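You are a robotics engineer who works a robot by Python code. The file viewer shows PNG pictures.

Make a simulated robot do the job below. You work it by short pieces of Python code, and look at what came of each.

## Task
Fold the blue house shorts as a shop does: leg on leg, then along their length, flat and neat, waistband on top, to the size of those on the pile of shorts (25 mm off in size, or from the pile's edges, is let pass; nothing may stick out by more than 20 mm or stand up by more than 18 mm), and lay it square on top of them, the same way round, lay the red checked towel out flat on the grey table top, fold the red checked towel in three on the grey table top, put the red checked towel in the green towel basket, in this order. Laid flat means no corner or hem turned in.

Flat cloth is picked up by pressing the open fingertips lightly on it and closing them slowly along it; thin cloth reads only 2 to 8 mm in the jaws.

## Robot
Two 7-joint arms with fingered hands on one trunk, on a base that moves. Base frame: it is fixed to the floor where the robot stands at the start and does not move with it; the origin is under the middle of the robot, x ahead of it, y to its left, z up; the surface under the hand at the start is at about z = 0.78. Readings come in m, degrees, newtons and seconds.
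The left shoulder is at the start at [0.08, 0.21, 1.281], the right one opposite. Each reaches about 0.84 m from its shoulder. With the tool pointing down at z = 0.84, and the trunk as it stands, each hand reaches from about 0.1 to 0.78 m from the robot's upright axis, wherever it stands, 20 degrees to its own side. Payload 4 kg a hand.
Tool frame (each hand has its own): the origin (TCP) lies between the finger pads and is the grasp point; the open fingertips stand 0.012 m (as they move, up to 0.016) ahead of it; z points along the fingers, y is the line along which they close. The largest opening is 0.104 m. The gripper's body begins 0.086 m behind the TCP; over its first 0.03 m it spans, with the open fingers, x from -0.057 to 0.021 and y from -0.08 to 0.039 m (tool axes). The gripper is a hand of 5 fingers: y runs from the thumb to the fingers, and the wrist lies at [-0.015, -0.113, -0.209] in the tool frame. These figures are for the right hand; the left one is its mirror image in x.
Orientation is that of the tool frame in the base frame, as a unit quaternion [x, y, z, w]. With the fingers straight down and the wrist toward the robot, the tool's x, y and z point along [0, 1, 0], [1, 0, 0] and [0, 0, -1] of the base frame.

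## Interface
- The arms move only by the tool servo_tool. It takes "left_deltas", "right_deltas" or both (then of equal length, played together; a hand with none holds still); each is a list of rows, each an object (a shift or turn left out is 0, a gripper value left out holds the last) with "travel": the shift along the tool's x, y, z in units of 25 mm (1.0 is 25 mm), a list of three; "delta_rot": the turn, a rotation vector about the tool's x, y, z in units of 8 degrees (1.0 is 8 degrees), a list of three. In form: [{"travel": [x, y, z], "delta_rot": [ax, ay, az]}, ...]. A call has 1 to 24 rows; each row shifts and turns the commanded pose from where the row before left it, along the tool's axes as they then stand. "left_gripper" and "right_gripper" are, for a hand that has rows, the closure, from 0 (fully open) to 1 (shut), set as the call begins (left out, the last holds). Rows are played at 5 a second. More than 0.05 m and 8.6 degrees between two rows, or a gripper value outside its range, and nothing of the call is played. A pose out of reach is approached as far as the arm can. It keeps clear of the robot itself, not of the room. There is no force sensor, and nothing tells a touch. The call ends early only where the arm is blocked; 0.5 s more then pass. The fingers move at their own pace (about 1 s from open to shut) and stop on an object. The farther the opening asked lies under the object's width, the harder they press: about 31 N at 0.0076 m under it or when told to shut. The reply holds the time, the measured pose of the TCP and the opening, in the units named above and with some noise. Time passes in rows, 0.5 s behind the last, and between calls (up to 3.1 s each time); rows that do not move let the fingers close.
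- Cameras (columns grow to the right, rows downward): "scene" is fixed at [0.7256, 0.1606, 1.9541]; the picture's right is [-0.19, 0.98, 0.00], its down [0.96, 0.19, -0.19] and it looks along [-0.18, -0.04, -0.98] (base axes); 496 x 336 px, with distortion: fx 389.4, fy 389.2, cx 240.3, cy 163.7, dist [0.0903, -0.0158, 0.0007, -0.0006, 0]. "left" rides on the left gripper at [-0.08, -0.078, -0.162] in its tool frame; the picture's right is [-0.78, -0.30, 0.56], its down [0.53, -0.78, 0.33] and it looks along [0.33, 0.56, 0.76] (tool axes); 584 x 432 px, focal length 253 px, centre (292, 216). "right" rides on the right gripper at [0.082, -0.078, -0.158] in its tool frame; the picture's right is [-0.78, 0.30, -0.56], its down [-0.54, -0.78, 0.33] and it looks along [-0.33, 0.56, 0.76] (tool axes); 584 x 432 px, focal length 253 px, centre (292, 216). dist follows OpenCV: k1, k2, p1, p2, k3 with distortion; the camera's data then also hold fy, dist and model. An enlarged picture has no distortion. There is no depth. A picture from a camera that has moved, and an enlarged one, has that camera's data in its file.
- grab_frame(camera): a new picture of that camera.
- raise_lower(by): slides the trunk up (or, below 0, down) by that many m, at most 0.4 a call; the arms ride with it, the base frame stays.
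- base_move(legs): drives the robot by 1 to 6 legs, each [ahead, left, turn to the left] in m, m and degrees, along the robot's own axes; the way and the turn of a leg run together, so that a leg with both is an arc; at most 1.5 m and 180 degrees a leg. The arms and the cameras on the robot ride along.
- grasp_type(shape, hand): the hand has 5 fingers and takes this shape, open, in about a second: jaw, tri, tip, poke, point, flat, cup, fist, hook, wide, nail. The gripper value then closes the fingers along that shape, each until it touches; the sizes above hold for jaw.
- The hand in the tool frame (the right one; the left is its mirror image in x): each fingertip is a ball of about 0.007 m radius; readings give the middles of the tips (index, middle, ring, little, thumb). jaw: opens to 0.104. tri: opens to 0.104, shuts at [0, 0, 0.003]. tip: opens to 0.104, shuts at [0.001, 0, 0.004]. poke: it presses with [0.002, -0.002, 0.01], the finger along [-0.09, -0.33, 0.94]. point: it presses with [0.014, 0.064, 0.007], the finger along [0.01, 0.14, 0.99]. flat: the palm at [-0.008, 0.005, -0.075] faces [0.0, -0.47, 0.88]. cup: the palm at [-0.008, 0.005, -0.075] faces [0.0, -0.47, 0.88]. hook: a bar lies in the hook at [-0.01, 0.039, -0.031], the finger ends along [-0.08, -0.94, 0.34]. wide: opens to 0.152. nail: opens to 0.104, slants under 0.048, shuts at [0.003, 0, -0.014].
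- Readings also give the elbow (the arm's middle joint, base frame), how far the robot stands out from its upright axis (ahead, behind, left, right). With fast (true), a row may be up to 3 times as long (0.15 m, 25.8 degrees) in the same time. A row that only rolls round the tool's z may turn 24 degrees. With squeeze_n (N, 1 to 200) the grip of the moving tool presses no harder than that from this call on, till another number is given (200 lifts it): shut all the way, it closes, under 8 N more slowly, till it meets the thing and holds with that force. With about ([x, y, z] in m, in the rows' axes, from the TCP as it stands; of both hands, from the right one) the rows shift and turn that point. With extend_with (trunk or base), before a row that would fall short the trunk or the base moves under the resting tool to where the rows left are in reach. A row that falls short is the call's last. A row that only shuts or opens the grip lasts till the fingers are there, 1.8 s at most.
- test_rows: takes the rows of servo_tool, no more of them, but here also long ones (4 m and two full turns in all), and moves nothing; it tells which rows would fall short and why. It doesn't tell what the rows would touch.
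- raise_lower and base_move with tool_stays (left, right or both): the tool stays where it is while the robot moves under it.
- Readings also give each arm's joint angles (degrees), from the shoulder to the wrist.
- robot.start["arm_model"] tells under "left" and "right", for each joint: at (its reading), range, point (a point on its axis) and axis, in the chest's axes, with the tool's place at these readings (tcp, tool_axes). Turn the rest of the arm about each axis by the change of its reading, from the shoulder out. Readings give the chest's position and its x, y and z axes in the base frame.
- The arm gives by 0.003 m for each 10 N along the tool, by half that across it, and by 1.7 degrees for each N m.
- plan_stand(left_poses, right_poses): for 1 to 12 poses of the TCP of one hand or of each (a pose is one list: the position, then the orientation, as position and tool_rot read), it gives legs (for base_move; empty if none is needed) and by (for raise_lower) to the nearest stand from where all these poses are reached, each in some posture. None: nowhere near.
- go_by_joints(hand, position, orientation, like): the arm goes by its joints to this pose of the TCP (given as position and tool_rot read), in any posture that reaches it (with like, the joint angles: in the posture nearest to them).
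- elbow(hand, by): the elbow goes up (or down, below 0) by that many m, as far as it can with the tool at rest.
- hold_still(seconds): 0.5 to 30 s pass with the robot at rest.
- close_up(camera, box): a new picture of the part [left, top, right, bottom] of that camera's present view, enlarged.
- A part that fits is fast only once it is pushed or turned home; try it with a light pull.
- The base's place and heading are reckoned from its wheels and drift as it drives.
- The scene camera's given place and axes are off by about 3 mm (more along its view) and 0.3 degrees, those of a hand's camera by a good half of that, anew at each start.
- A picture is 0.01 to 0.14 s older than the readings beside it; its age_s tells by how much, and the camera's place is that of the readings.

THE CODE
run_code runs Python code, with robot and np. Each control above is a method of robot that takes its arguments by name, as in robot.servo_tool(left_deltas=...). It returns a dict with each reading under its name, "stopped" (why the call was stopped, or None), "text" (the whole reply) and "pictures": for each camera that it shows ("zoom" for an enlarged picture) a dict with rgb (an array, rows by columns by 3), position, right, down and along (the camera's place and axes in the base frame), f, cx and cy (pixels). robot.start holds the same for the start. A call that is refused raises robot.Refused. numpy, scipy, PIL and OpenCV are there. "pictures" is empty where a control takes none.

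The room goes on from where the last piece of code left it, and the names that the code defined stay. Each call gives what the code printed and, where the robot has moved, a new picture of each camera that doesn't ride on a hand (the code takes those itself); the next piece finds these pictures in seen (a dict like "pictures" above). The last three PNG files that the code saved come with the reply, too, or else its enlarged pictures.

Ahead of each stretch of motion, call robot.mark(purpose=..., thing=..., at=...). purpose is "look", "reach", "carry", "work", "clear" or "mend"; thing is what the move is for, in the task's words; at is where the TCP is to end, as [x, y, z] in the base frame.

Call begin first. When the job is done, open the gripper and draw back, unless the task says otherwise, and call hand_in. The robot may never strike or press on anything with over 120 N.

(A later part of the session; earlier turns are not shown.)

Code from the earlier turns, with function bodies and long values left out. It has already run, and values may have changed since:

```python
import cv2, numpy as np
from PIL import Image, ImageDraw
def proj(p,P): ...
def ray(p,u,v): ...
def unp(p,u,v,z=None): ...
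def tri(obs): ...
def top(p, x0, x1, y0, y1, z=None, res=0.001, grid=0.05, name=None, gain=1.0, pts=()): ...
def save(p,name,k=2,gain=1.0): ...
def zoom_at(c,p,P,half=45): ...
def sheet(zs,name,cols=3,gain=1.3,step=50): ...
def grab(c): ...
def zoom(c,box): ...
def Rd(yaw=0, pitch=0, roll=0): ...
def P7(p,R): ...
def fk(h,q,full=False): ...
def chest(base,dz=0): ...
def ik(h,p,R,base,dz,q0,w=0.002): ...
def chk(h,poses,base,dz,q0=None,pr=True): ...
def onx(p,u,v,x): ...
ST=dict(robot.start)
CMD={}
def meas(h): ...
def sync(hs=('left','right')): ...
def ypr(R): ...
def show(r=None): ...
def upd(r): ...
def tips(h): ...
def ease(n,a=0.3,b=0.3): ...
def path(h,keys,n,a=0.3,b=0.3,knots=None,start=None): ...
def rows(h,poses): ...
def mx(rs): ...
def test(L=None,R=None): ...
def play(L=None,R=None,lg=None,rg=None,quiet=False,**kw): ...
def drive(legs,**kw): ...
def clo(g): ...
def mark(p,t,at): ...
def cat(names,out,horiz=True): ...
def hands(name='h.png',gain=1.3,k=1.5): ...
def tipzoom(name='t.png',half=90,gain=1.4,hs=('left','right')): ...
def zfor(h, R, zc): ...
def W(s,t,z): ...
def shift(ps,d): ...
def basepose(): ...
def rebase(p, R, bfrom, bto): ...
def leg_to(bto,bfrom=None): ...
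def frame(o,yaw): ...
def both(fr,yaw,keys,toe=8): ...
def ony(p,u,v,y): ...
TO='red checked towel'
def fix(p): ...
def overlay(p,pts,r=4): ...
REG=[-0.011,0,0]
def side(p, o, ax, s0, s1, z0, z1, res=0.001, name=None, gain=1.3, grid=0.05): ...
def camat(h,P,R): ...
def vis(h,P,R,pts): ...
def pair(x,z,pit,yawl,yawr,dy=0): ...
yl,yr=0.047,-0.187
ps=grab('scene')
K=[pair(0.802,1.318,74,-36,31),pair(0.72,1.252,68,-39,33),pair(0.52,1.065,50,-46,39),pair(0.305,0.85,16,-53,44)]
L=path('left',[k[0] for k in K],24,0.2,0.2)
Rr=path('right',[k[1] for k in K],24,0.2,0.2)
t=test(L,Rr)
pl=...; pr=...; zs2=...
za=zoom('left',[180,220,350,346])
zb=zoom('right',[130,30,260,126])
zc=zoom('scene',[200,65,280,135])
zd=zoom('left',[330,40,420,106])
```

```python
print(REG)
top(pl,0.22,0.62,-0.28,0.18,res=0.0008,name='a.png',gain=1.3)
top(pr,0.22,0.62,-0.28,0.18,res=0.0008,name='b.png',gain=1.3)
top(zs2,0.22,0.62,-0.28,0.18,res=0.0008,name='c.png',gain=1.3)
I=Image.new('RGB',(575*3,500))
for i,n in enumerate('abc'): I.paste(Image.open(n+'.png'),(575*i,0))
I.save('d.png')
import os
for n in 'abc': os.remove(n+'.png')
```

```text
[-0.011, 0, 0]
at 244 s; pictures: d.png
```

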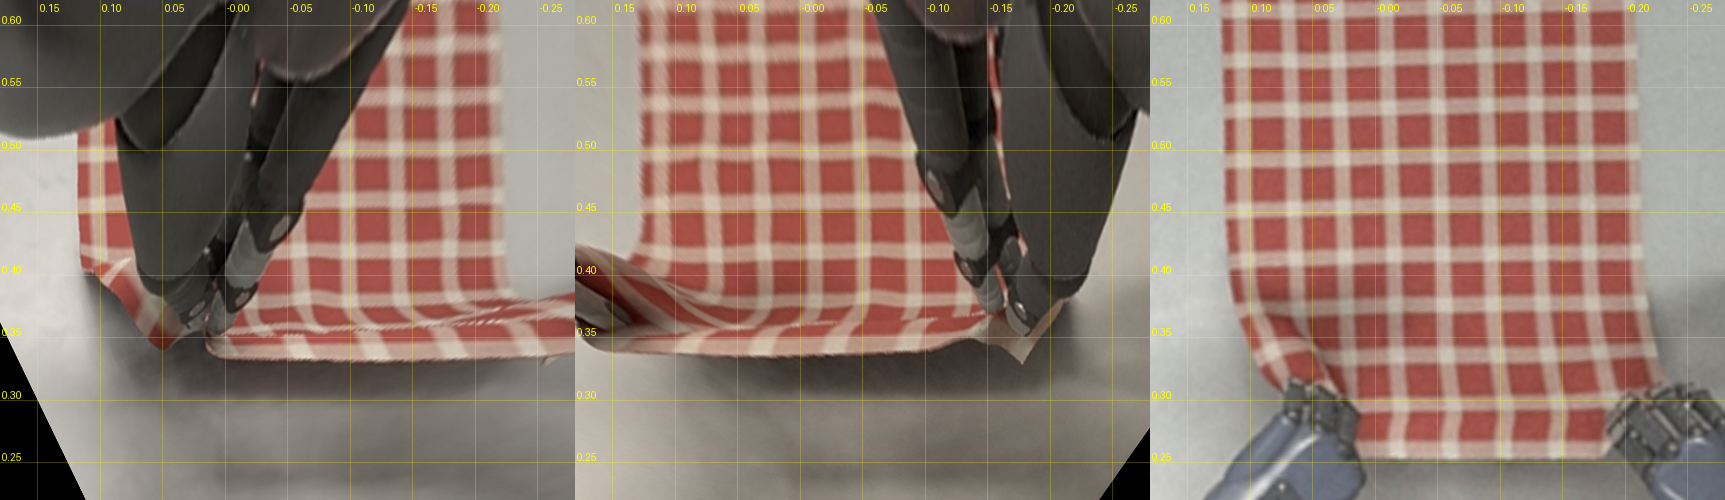

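```python
REG[:]=[-0.009,-0.002,0]
kn=[0,0.45,0.72,1]
L=path('left',[([0.274,0.040,0.824],Rd(-54,6)),([0.284,0.023,0.806],Rd(-54,3)),([0.296,0.003,0.7975],Rd(-54,2))],11,0.2,0.3,knots=kn)
Rr=path('right',[([0.278,-0.189,0.822],Rd(45,7)),([0.274,-0.192,0.803],Rd(45,3)),([0.277,-0.191,0.794],Rd(45,2))],11,0.2,0.3,knots=kn)
print(np.round([np.linalg.norm(camat('left',*a)['position']-camat('right',*b)['position']) for a,b in zip(L,Rr)],2))
t=test(L,Rr)
if 'every row is in reach' in t:
    play(L,Rr)
    pl,pr=hands()
    za=zoom('left',[180,200,400,363]);zb=zoom('right',[130,60,330,208]);sheet([za,zb],'a.png',cols=2,gain=1.5)
```

```text
[0.3  0.3  0.29 0.28 0.27 0.26 0.24 0.23 0.22 0.22 0.22]
L max (np.float64(0.013), np.float64(2.7))
R max (np.float64(0.011), np.float64(2.4))
every row is in reach
left fingertips at the last pose, as now bent (base frame): [[0.292, -0.007, 0.792], [0.307, 0.008, 0.793], [0.32, 0.02, 0.797], [0.333, 0.027, 0.809], [0.298, 0.005, 0.795]]
right fingertips at the last pose, as now bent (base frame): [[0.276, -0.179, 0.79], [0.288, -0.193, 0.788], [0.297, -0.208, 0.794], [0.309, -0.219, 0.806], [0.272, -0.195, 0.79]]
l [0.2974 0.0032 0.7968] [-54.4   2.4   0.1] open 0.0 dcmd [ 1.4  0.2 -0.7] q [ 13 -28 -15 118  26 -68 -58]
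r [ 0.2758 -0.1894  0.7952] [44.8  2.  -0. ] open 0.0 dcmd [-1.2  1.6  1.2] q [  72  -47  -29  122   18  -84 -100]
t 246.8 base [0.0083, -0.0674, -0.6] chest z 1.2302
at 247 s; pictures: scene, h.png, a.png
```

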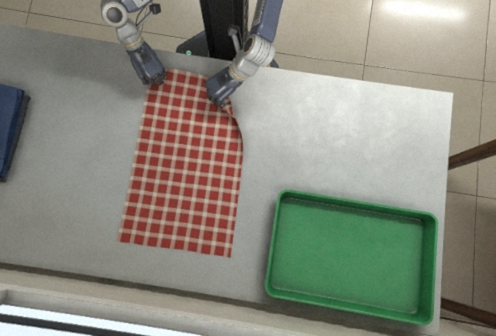

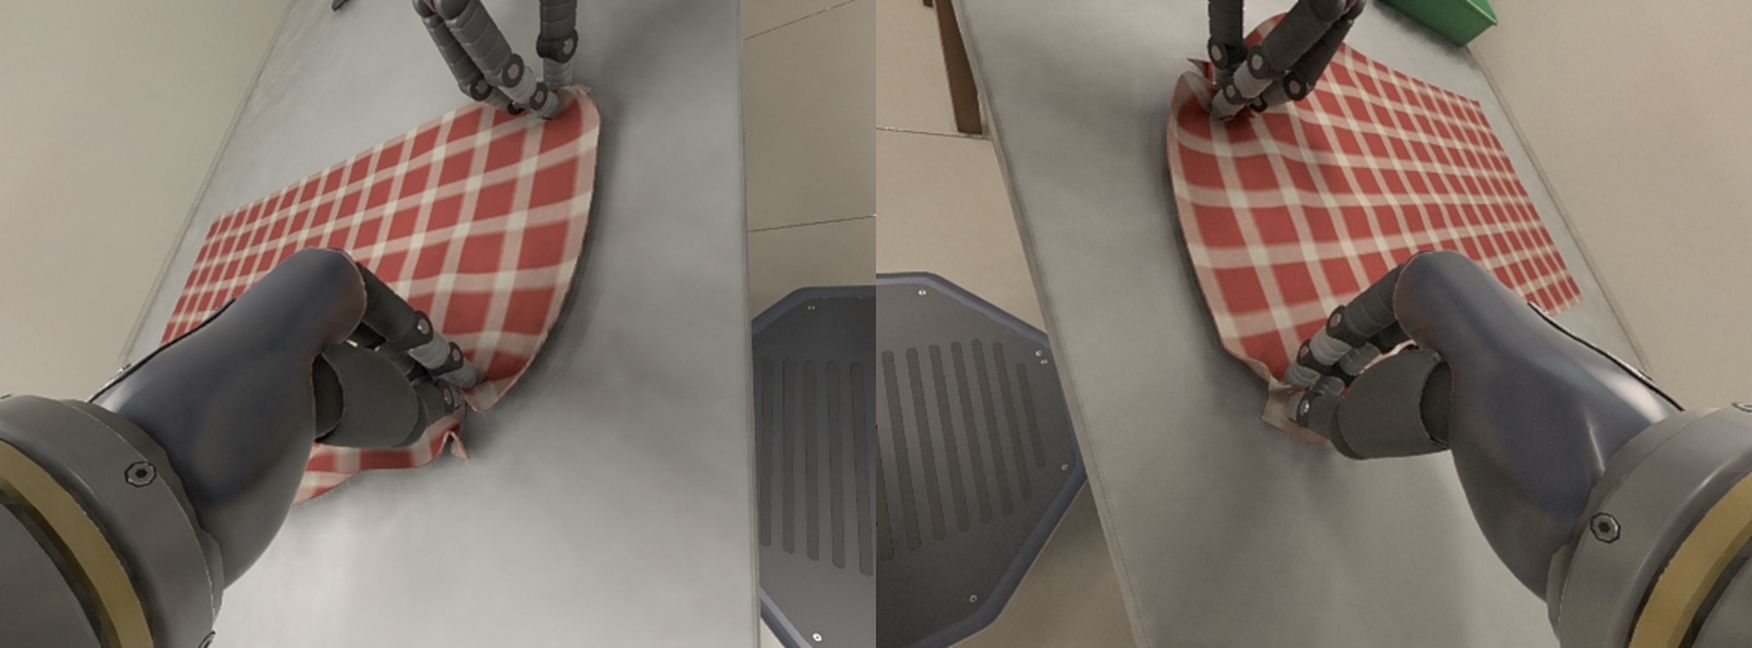

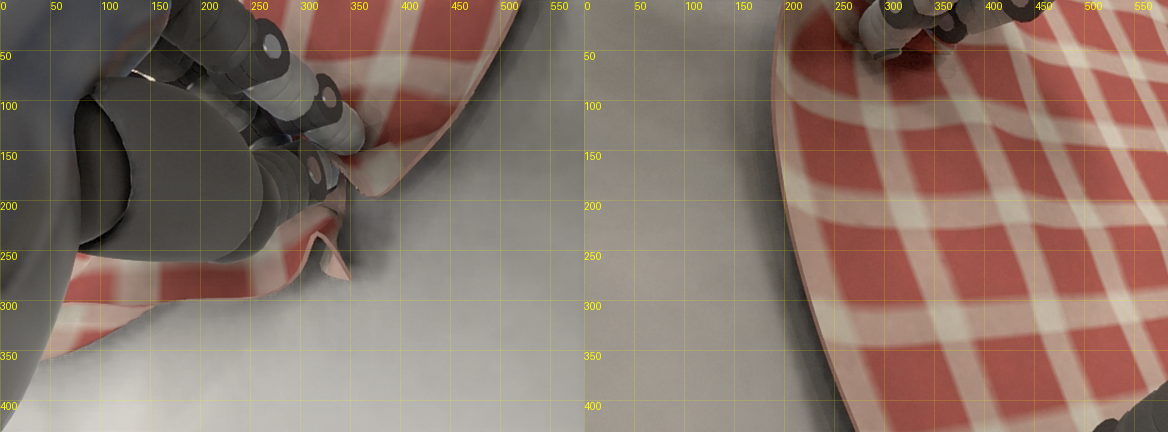

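```python
ul=np.array([np.cos(np.radians(-54)),np.sin(np.radians(-54)),0])
p0=CMD['left'][0]
L=path('left',[(p0-0.02*ul+[0,0,-0.001],Rd(-54,2)),(p0-0.035*ul+[0,0,0.008],Rd(-54,2)),(p0-0.05*ul+[0,0,0.045],Rd(-54,2))],8,0.15,0.3,knots=[0,0.35,0.6,1])
t=test(L,None)
if 'every row is in reach' in t:
    mark('work',TO,L[-1][0])
    play(L,None,lg=clo(0.04))
    pl,pr=hands()
    top(pl,0.18,0.44,-0.08,0.18,res=0.0004,name='a.png',gain=1.4,grid=0.02,pts=tips('left'))
```

```text
L max (np.float64(0.015), np.float64(0.0))
every row is in reach
left fingertips at the last pose, as now bent (base frame): [[0.263, 0.034, 0.837], [0.278, 0.049, 0.838], [0.29, 0.06, 0.842], [0.303, 0.068, 0.854], [0.269, 0.046, 0.84]]
l [0.2674 0.0441 0.8416] [-54.4   2.4   0.1] open 0.0415 dcmd [ 0.8  0.6 -0.9] q [ 12 -33  -5 130  32 -78 -64]
r [ 0.2757 -0.1891  0.7953] [44.8  2.  -0. ] open 0.0 dcmd [-1.3  1.9  1.3] q [  72  -47  -29  122   18  -84 -100]
t 249.0 base [0.0083, -0.0674, -0.6] chest z 1.2302
at 249 s; pictures: scene, h.png, a.png
```

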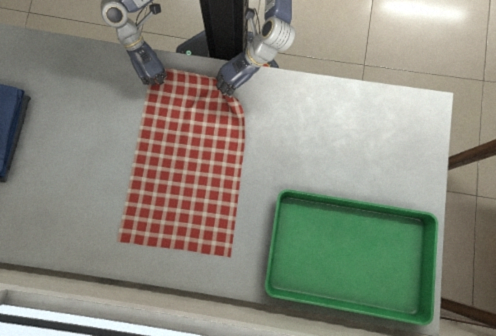

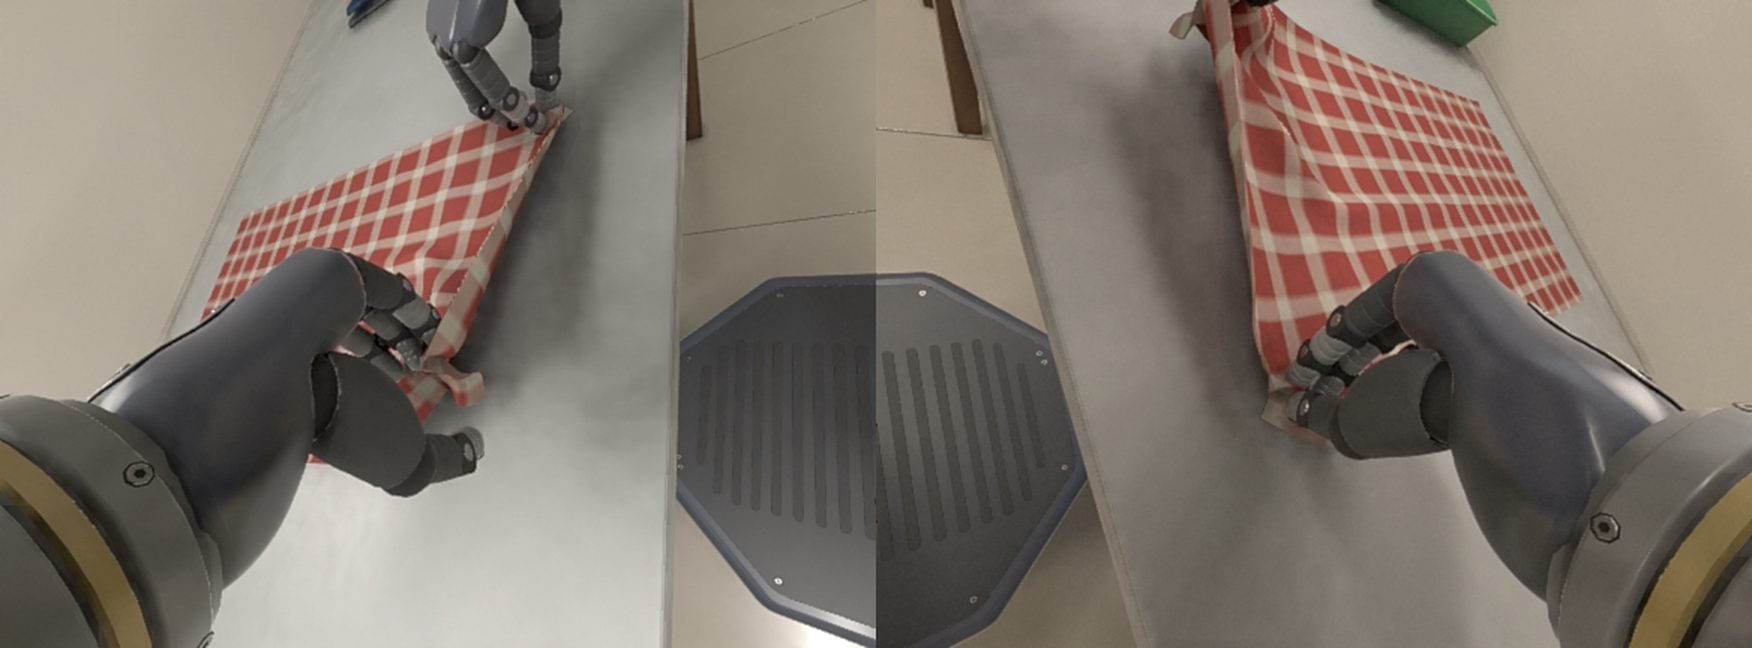

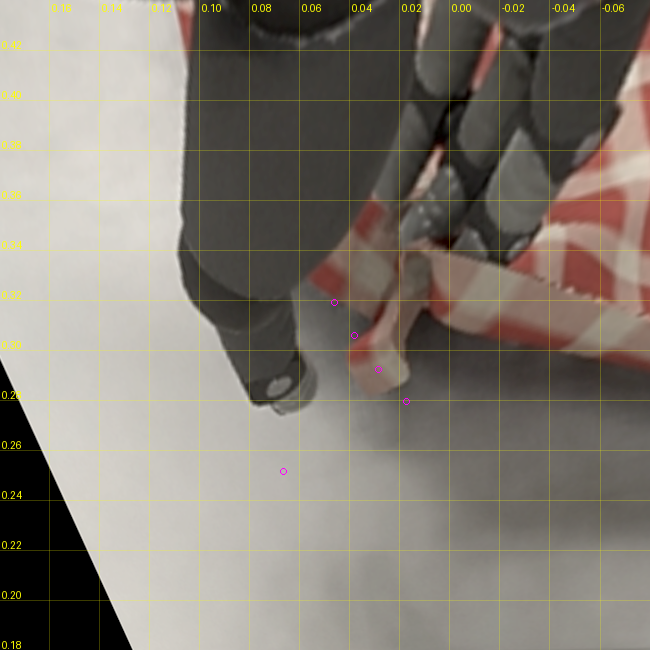

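```python
za=zoom('left',[225,185,345,274]);zb=zoom('right',[170,0,290,89]);zc=zoom('scene',[195,65,265,125])
sheet([za,zb,zc],'a.png',cols=2,gain=1.7)
print(ST['left_fingertips'])
```

```text
[[-0.006, 0.0285, 0.0037], [0.0112, 0.027, 0.0037], [0.0277, 0.0273, 0.0004], [0.0432, 0.0288, -0.0118], [0.0, -0.0279, 0.003]]
at 249 s; pictures: a.png
```

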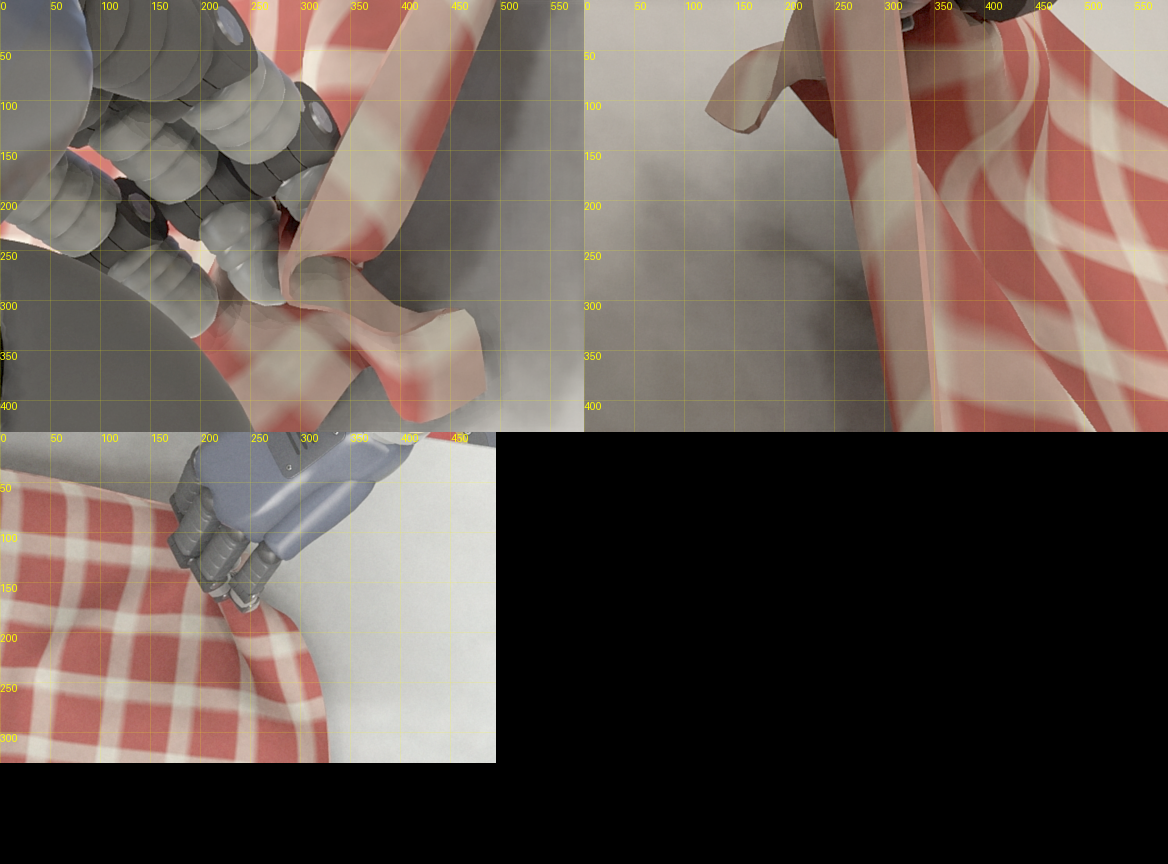

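```python
p0=CMD['left'][0]
L=path('left',[([0.255,0.075,0.826],Rd(-54,2)),([0.248,0.108,0.826],Rd(-54,2))],8,0.25,0.3)
t=test(L,None)
if 'every row is in reach' in t:
    mark('mend',TO,L[-1][0])
    play(L,None)
    pl,pr=hands()
    top(pl,0.18,0.44,-0.08,0.18,res=0.0004,name='a.png',gain=1.4,grid=0.02,pts=tips('left'))
```

```text
L max (np.float64(0.013), np.float64(0.0))
every row is in reach
left fingertips at the last pose, as now bent (base frame): [[0.261, 0.082, 0.822], [0.274, 0.093, 0.822], [0.288, 0.102, 0.826], [0.301, 0.111, 0.838], [0.233, 0.131, 0.821]]
l [0.2496 0.1087 0.8248] [-54.2   2.4   0.1] open 0.0403 dcmd [ 1.6  0.7 -1.2] q [ 16 -34  12 126  46 -86 -79]
r [ 0.2757 -0.1893  0.7952] [44.8  2.  -0. ] open 0.0 dcmd [-1.3  1.7  1.2] q [  72  -47  -29  122   18  -84 -100]
t 251.1 base [0.0083, -0.0674, -0.6] chest z 1.2301
at 251 s; pictures: scene, h.png, a.png
```

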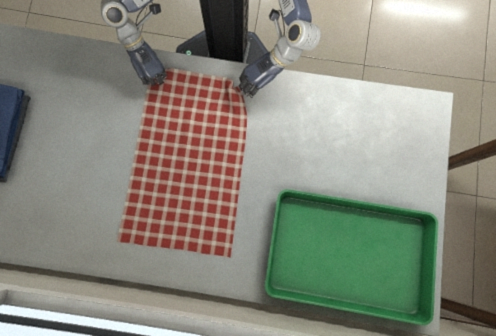

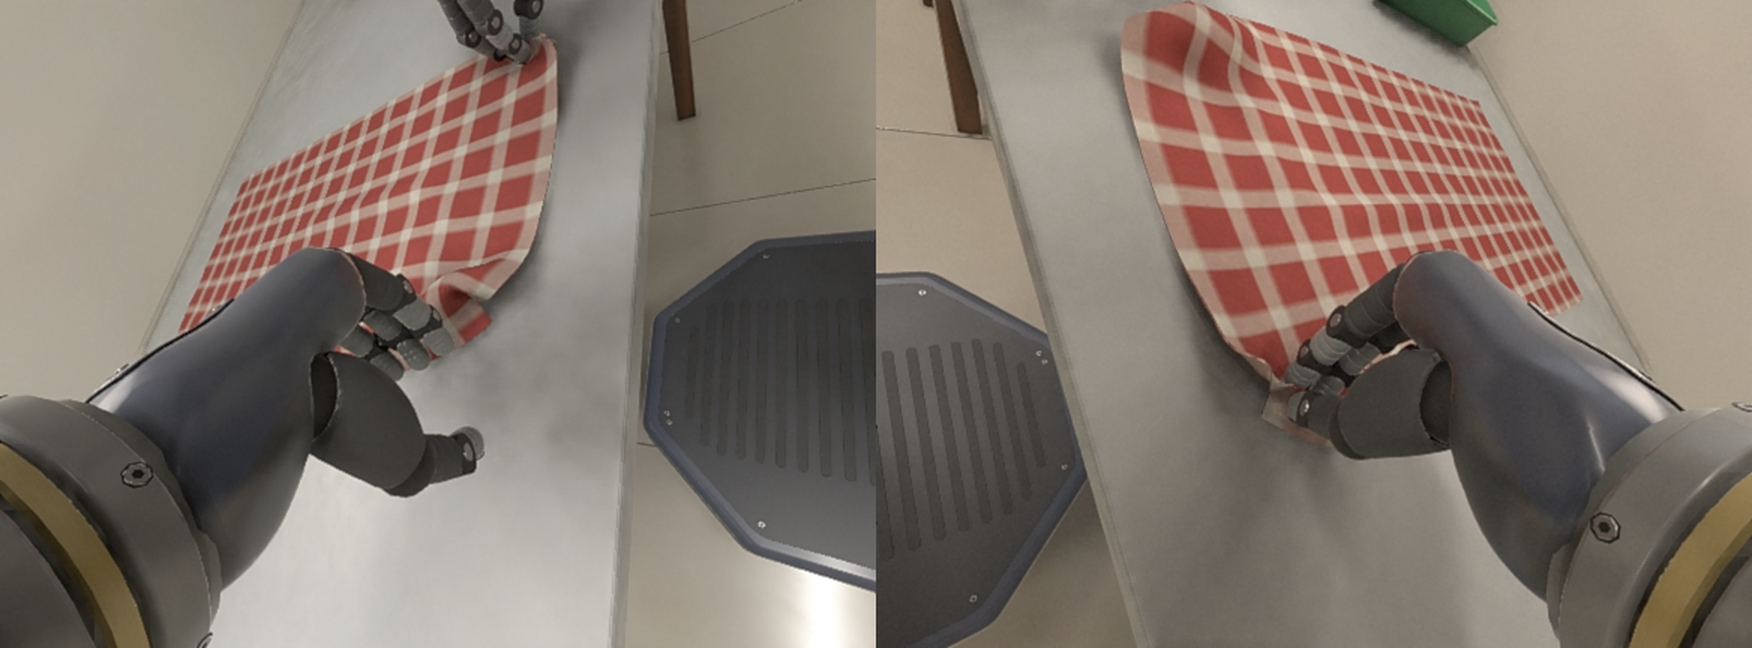

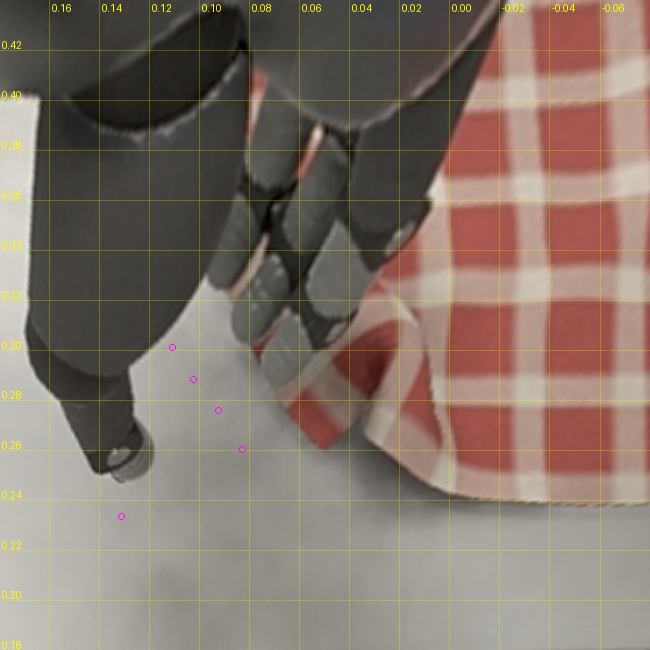

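```python
za=zoom('left',[260,150,380,239]);zb=zoom('right',[150,0,290,104]);zc=zoom('scene',[205,68,265,120])
sheet([za,zb,zc],'a.png',cols=2,gain=1.5)
top(zc,0.22,0.40,-0.04,0.14,res=0.0003,name='b.png',gain=1.4,grid=0.02)
```

```text
at 251 s; pictures: a.png, b.png
```

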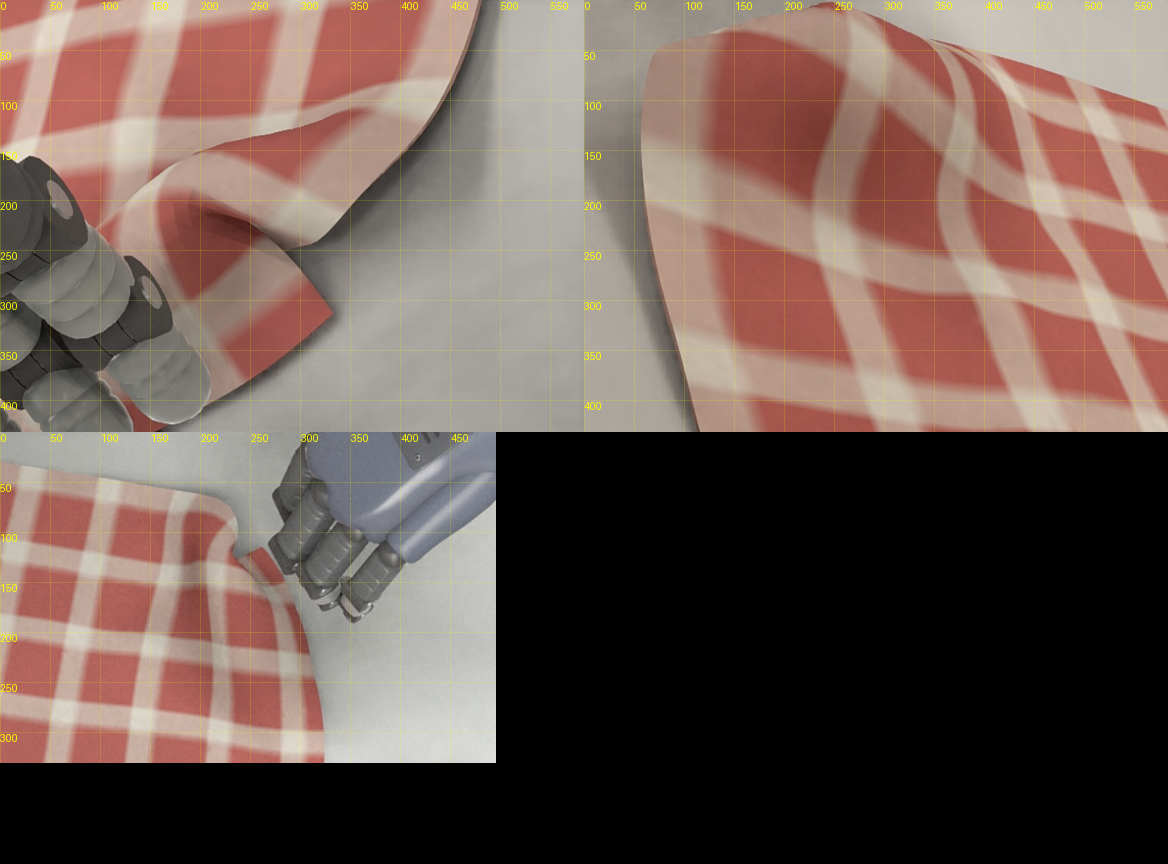

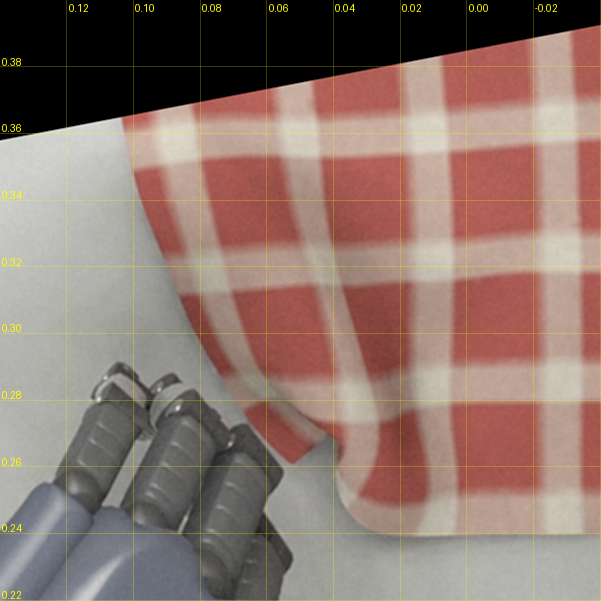

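```python
yw=-70;uu=np.array([np.cos(np.radians(yw)),np.sin(np.radians(yw))])
Pe=np.array([0.302,0.081]);g=0.028
P1=np.r_[Pe+(g/2+0.008-0.002)*uu,0.791]
L=path('left',[(np.r_[P1[:2]+[-0.012,0.012],0.834],Rd(-64,2)),(np.r_[P1[:2],0.822],Rd(yw,2))],6,0.3,0.3)
t=test(L,None)
if 'every row is in reach' in t:
    mark('mend',TO,P1)
    play(L,None,lg=clo(g))
    pl,pr=hands()
    top(pl,0.20,0.40,-0.04,0.16,res=0.0003,name='a.png',gain=1.4,grid=0.02,pts=tips('left'))
    print(np.round(tips('left'),4))
```

```text
L max (np.float64(0.021), np.float64(3.8))
every row is in reach
left fingertips at the last pose, as now bent (base frame): [[0.314, 0.035, 0.818], [0.331, 0.04, 0.818], [0.346, 0.046, 0.822], [0.36, 0.05, 0.835], [0.301, 0.089, 0.817]]
l [0.3101 0.063  0.8213] [-70.3   1.9   0.3] open 0.029 dcmd [ 1.3  0.8 -0.7] q [  7 -15   4 117  39 -93 -75]
r [ 0.2759 -0.1892  0.7952] [44.8  2.  -0. ] open 0.0 dcmd [-1.1  1.8  1.2] q [  72  -47  -29  122   18  -84 -100]
t 252.7 base [0.0083, -0.0674, -0.6] chest z 1.2302
[[0.3111 0.0418 0.8176]
 [0.3276 0.0477 0.8181]
 [0.3438 0.0515 0.8221]
 [0.3581 0.056  0.8342]
 [0.3023 0.0832 0.8173]]
at 253 s; pictures: scene, h.png, a.png
```

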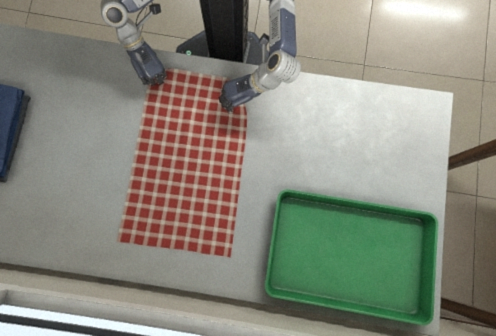

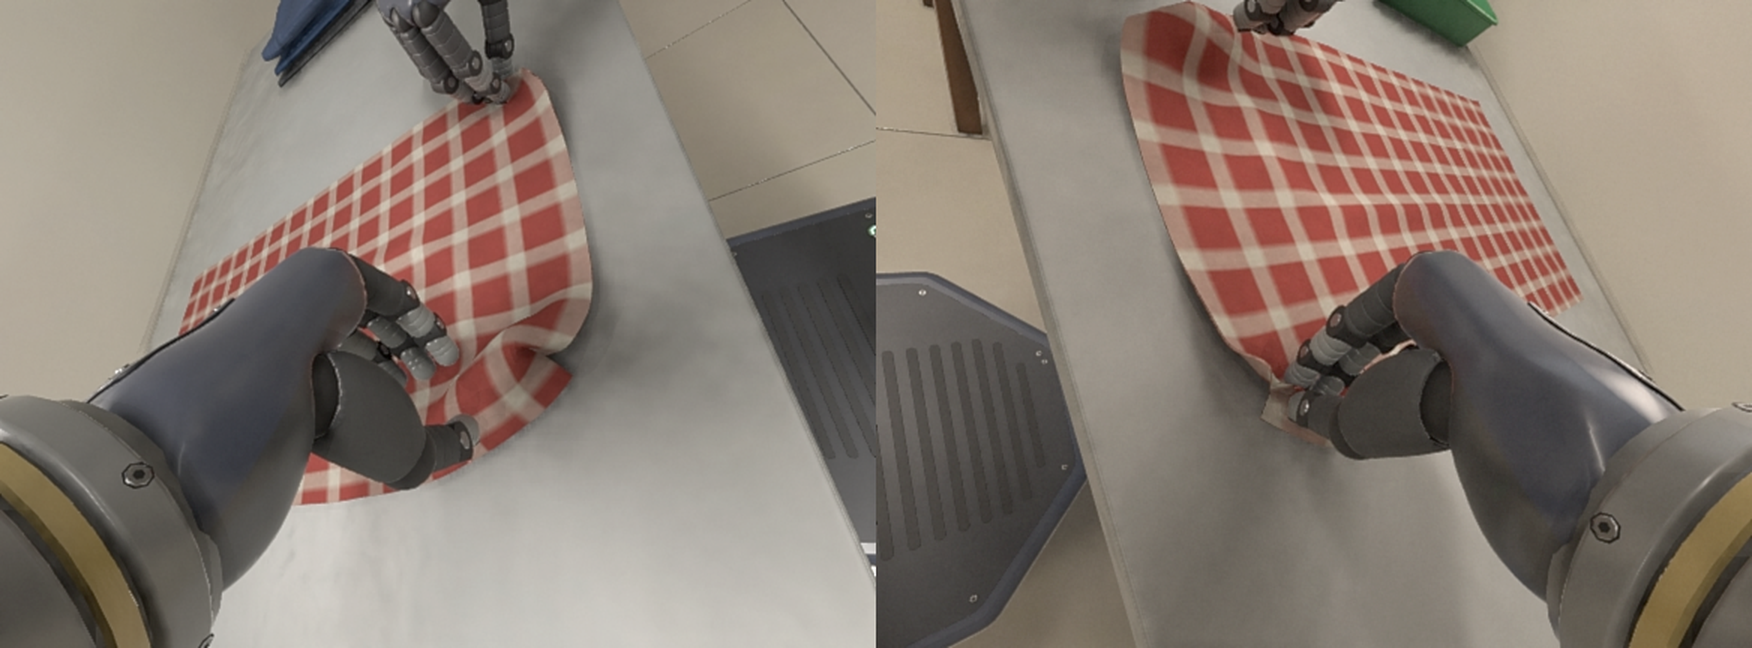

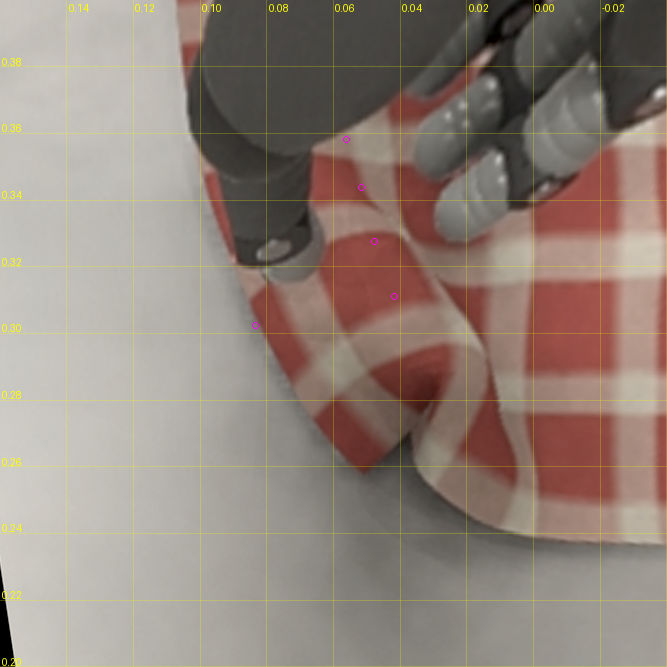

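```python
P1=P1+[-0.001,-0.002,0]
play(path('left',[(P1,Rd(yw,2))],4,0.2,0.5),None)
L=path('left',[(P1+np.r_[0.003*uu,0.0003],Rd(yw,2))],3,0.1,0.1);L+=[L[-1]]*3
play(L,None,lg=1.0,squeeze_n=7)
pl=grab('left');z=zoom_at('left',pl,CMD['left'][0],75)
L=path('left',[([0.305,0.068,0.818],Rd(-74,4)),([0.300,0.084,0.838],Rd(-84,8))],7,0.3,0.4)
play(L,None)
pl,pr=hands();z2=zoom_at('left',pl,CMD['left'][0]+[-0.02,0,-0.01],85);zb=zoom('right',[150,0,290,104])
sheet([z,z2,zb],'a.png',cols=2,gain=1.5)
```

```text
l [0.3094 0.0608 0.7933] [-70.2   1.8   0.4] open 0.0285 dcmd [1.6 0.6 2.3] q [  6 -17   4 112  39 -87 -78]
r [ 0.2756 -0.1893  0.7952] [44.8  2.  -0. ] open 0.0 dcmd [-1.4  1.7  1.2] q [  72  -47  -29  122   18  -84 -100]
t 254.0 base [0.0083, -0.0674, -0.6] chest z 1.2303
l [0.3107 0.0569 0.7939] [-70.2   2.1   0.5] open 0.0 dcmd [ 1.8 -0.5  2.6] q [  6 -16   3 112  39 -87 -78]
r [ 0.2756 -0.1896  0.7952] [44.8  2.  -0. ] open 0.0 dcmd [-1.4  1.4  1.2] q [  72  -47  -29  122   18  -84 -100]
t 255.7 base [0.0083, -0.0675, -0.6] chest z 1.2302
l [0.3013 0.0842 0.8374] [-83.9   8.3   0.1] open 0.0 dcmd [ 1.3  0.2 -0.6] q [   9   -8   12  112   49 -109  -89]
r [ 0.2762 -0.187   0.7956] [44.9  2.2  0.2] open 0.0 dcmd [-0.8  4.   1.6] q [  72  -47  -29  122   18  -84 -100]
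t 257.7 base [0.0083, -0.0674, -0.6] chest z 1.2301
at 258 s; pictures: scene, h.png, a.png
```

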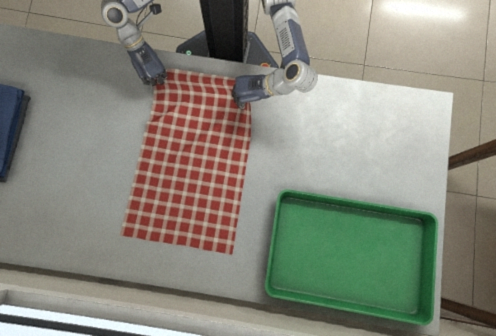

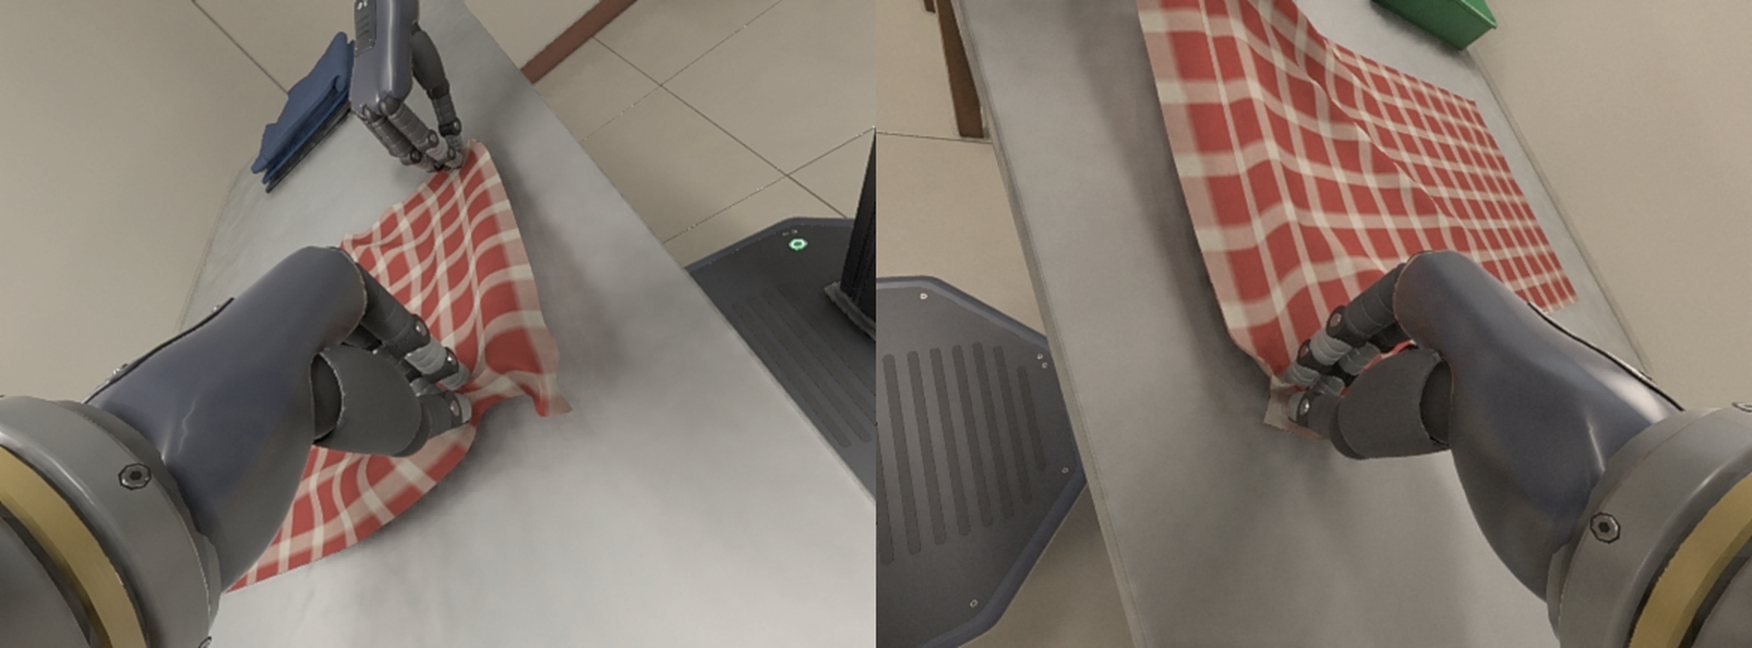

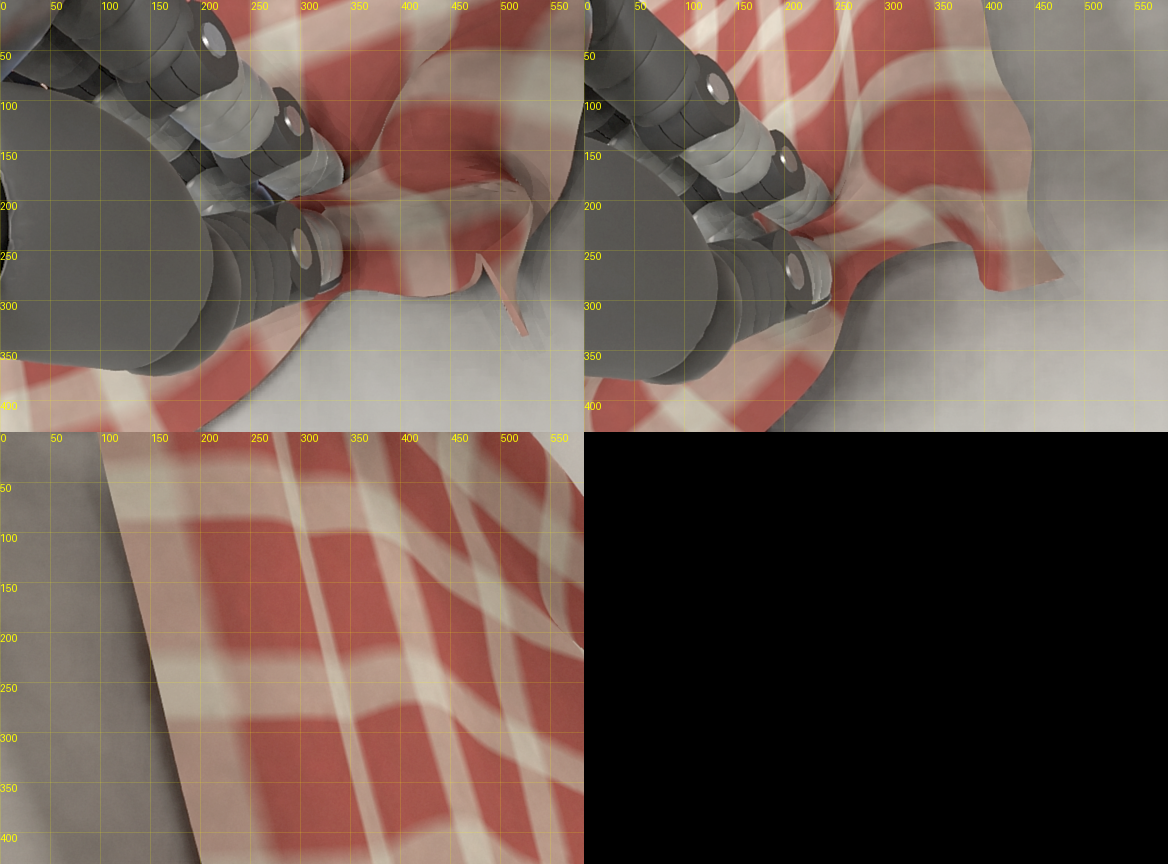

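```python
zs2=zoom('scene',[100,50,290,270]);top(zs2,0.18,0.84,-0.30,0.20,res=0.0007,name='b.png',gain=1.2)
```

```text
at 258 s; pictures: b.png
```

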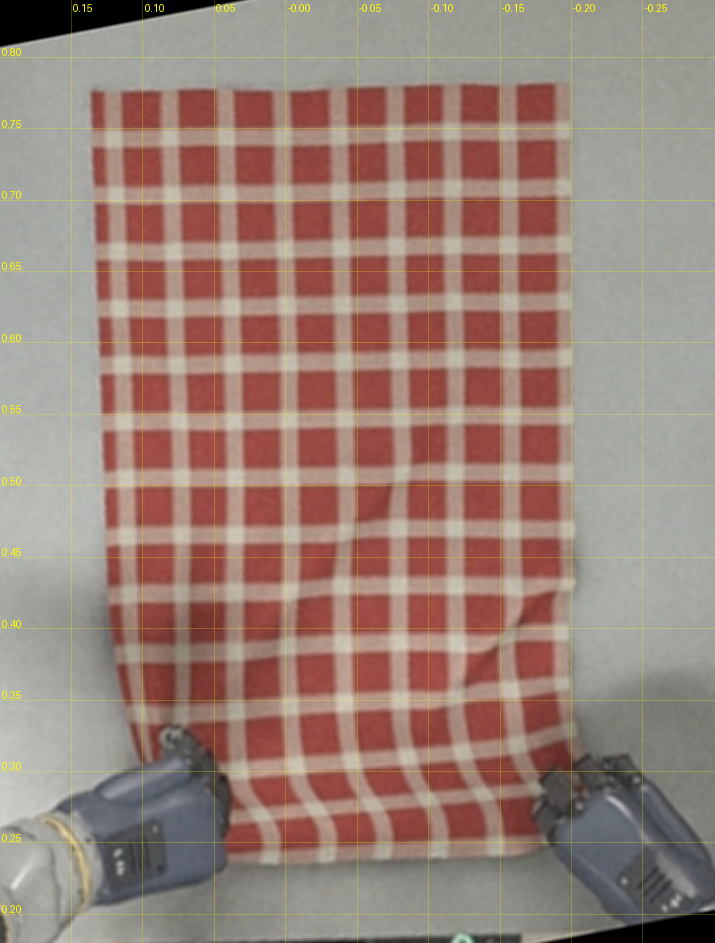

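```python
L=path('left',[([0.287,0.080,0.812],Rd(-84,4)),([0.286,0.080,0.7945],Rd(-84,2))],7,0.3,0.4)
Rr=path('right',[([0.262,-0.190,0.7975],Rd(45,2)),([0.258,-0.189,0.794],Rd(45,2))],7,0.3,0.4)
t=test(L,Rr)
if 'every row is in reach' in t:
    play(L,Rr)
    pl,pr=hands()
    zs2=zoom('scene',[100,50,290,270]);top(zs2,0.18,0.84,-0.30,0.20,res=0.0008,name='b.png',gain=1.2)
```

```text
L max (np.float64(0.01), np.float64(1.4))
R max (np.float64(0.005), np.float64(0.0))
every row is in reach
left fingertips at the last pose, as now bent (base frame): [[0.282, 0.075, 0.789], [0.299, 0.079, 0.789], [0.315, 0.084, 0.794], [0.33, 0.084, 0.807], [0.287, 0.09, 0.79]]
right fingertips at the last pose, as now bent (base frame): [[0.257, -0.177, 0.79], [0.269, -0.191, 0.789], [0.278, -0.206, 0.794], [0.29, -0.217, 0.806], [0.254, -0.192, 0.791]]
l [0.287  0.081  0.7945] [-84.3   2.3  -0.2] open 0.0 dcmd [1. 1. 0.] q [   6  -14    9  110   42 -100  -92]
r [ 0.2572 -0.187   0.7954] [44.8  2.1  0. ] open 0.0 dcmd [-0.8  2.   1.4] q [  73  -51  -24  123   20  -84 -105]
t 259.6 base [0.0083, -0.0674, -0.6] chest z 1.2302
at 260 s; pictures: scene, h.png, b.png
```

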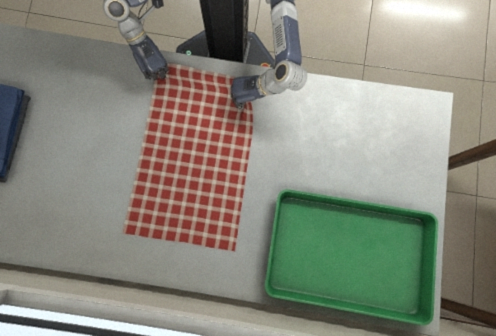

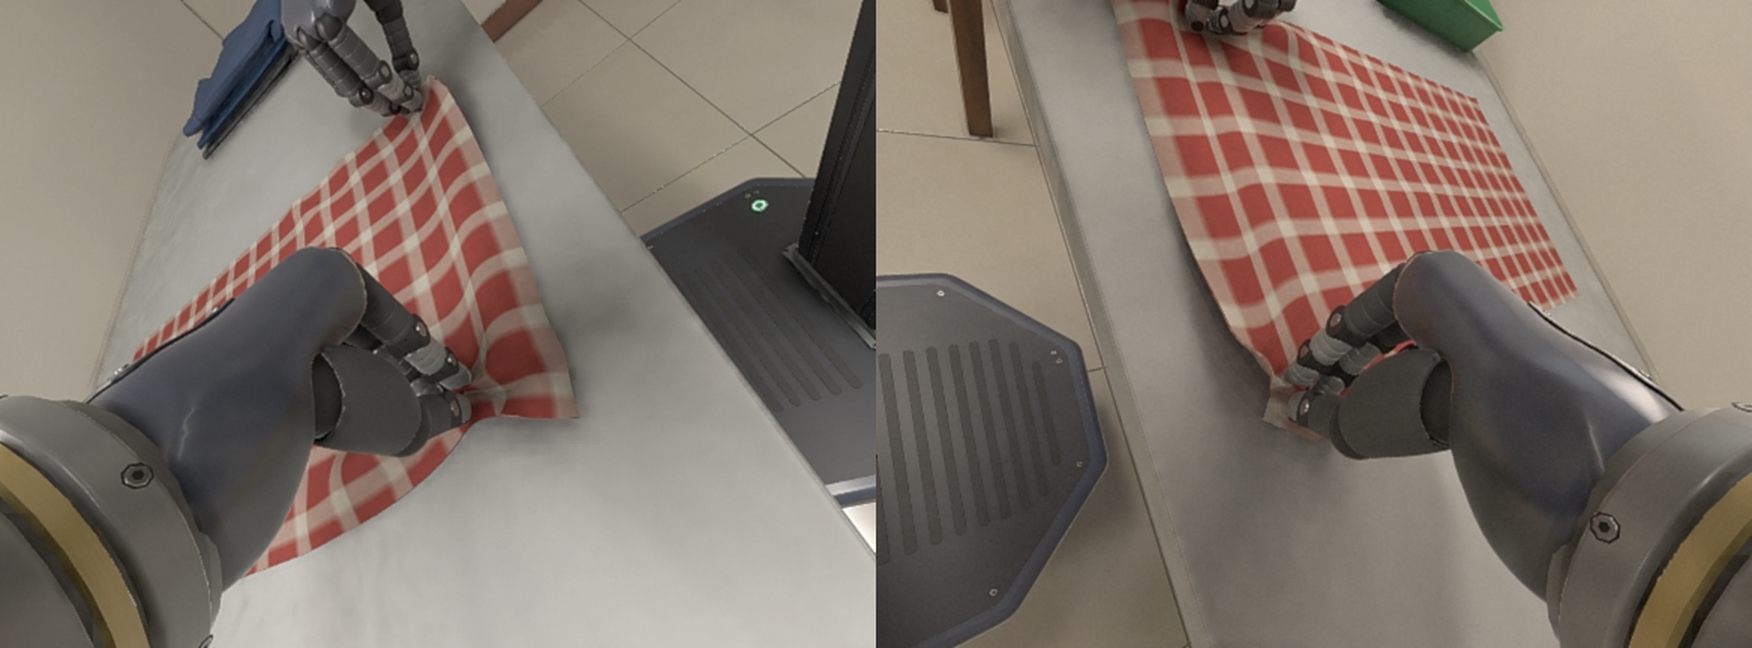

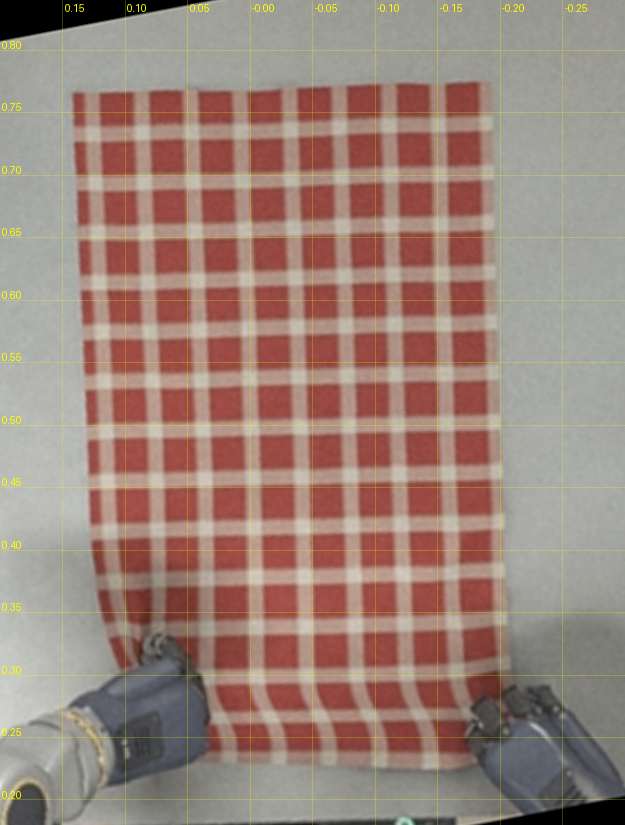

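```python
def ud(y): return np.array([np.cos(np.radians(y)),np.sin(np.radians(y)),0])
pl0=CMD['left'][0];pr0=CMD['right'][0]
a=pl0-0.020*ud(-84)+[0,0,-0.002];b=pr0-0.015*ud(45)+[0,0,-0.0015]
L=[(pl0-0.012*ud(-84)+[0,0,-0.0015],Rd(-84,1.5)),(a,Rd(-84,1.5)),(a-0.002*ud(-84),Rd(-84,1.5))]
Rr=[(pr0-0.009*ud(45)+[0,0,-0.001],Rd(45,1.5)),(b,Rd(45,1.5)),(b-0.001*ud(45),Rd(45,1.5))]
L+=path('left',[(L[-1][0]+[0,0,0.018],Rd(-82,2)),([0.275,0.112,0.85],Rd(-62,4))],6,0.3,0.4,start=L[-1])
Rr+=path('right',[(Rr[-1][0]+[0,0,0.018],Rd(45,2)),([0.255,-0.205,0.85],Rd(42,6))],6,0.3,0.4,start=Rr[-1])
t=test(L,Rr)
if 'every row is in reach' in t:
    mark('clear',TO,L[-1][0])
    play(L,Rr,lg=clo(0.034),rg=clo(0.028))
    pl,pr=hands()
    zs2=zoom('scene',[100,50,290,270]);top(zs2,0.18,0.84,-0.30,0.20,res=0.0008,name='b.png',gain=1.2)
```

```text
L max (np.float64(0.018), np.float64(6.0))
R max (np.float64(0.015), np.float64(1.8))
every row is in reach
left fingertips at the last pose, as now bent (base frame): [[0.273, 0.105, 0.845], [0.288, 0.116, 0.844], [0.301, 0.126, 0.849], [0.315, 0.132, 0.862], [0.273, 0.121, 0.845]]
right fingertips at the last pose, as now bent (base frame): [[0.255, -0.193, 0.846], [0.266, -0.207, 0.845], [0.273, -0.223, 0.85], [0.285, -0.235, 0.862], [0.25, -0.208, 0.847]]
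l [0.2757 0.1133 0.8492] [-62.    4.   -0.1] open 0.0338 dcmd [ 0.7  1.3 -0.8] q [ 15 -21  15 125  47 -99 -79]
r [ 0.2552 -0.2031  0.85  ] [42.2  5.9  0.1] open 0.0285 dcmd [0.2 1.9 0. ] q [  75  -50  -22  133   25  -94 -102]
t 262.4 base [0.0083, -0.0674, -0.6] chest z 1.2305
at 262 s; pictures: scene, h.png, b.png
```

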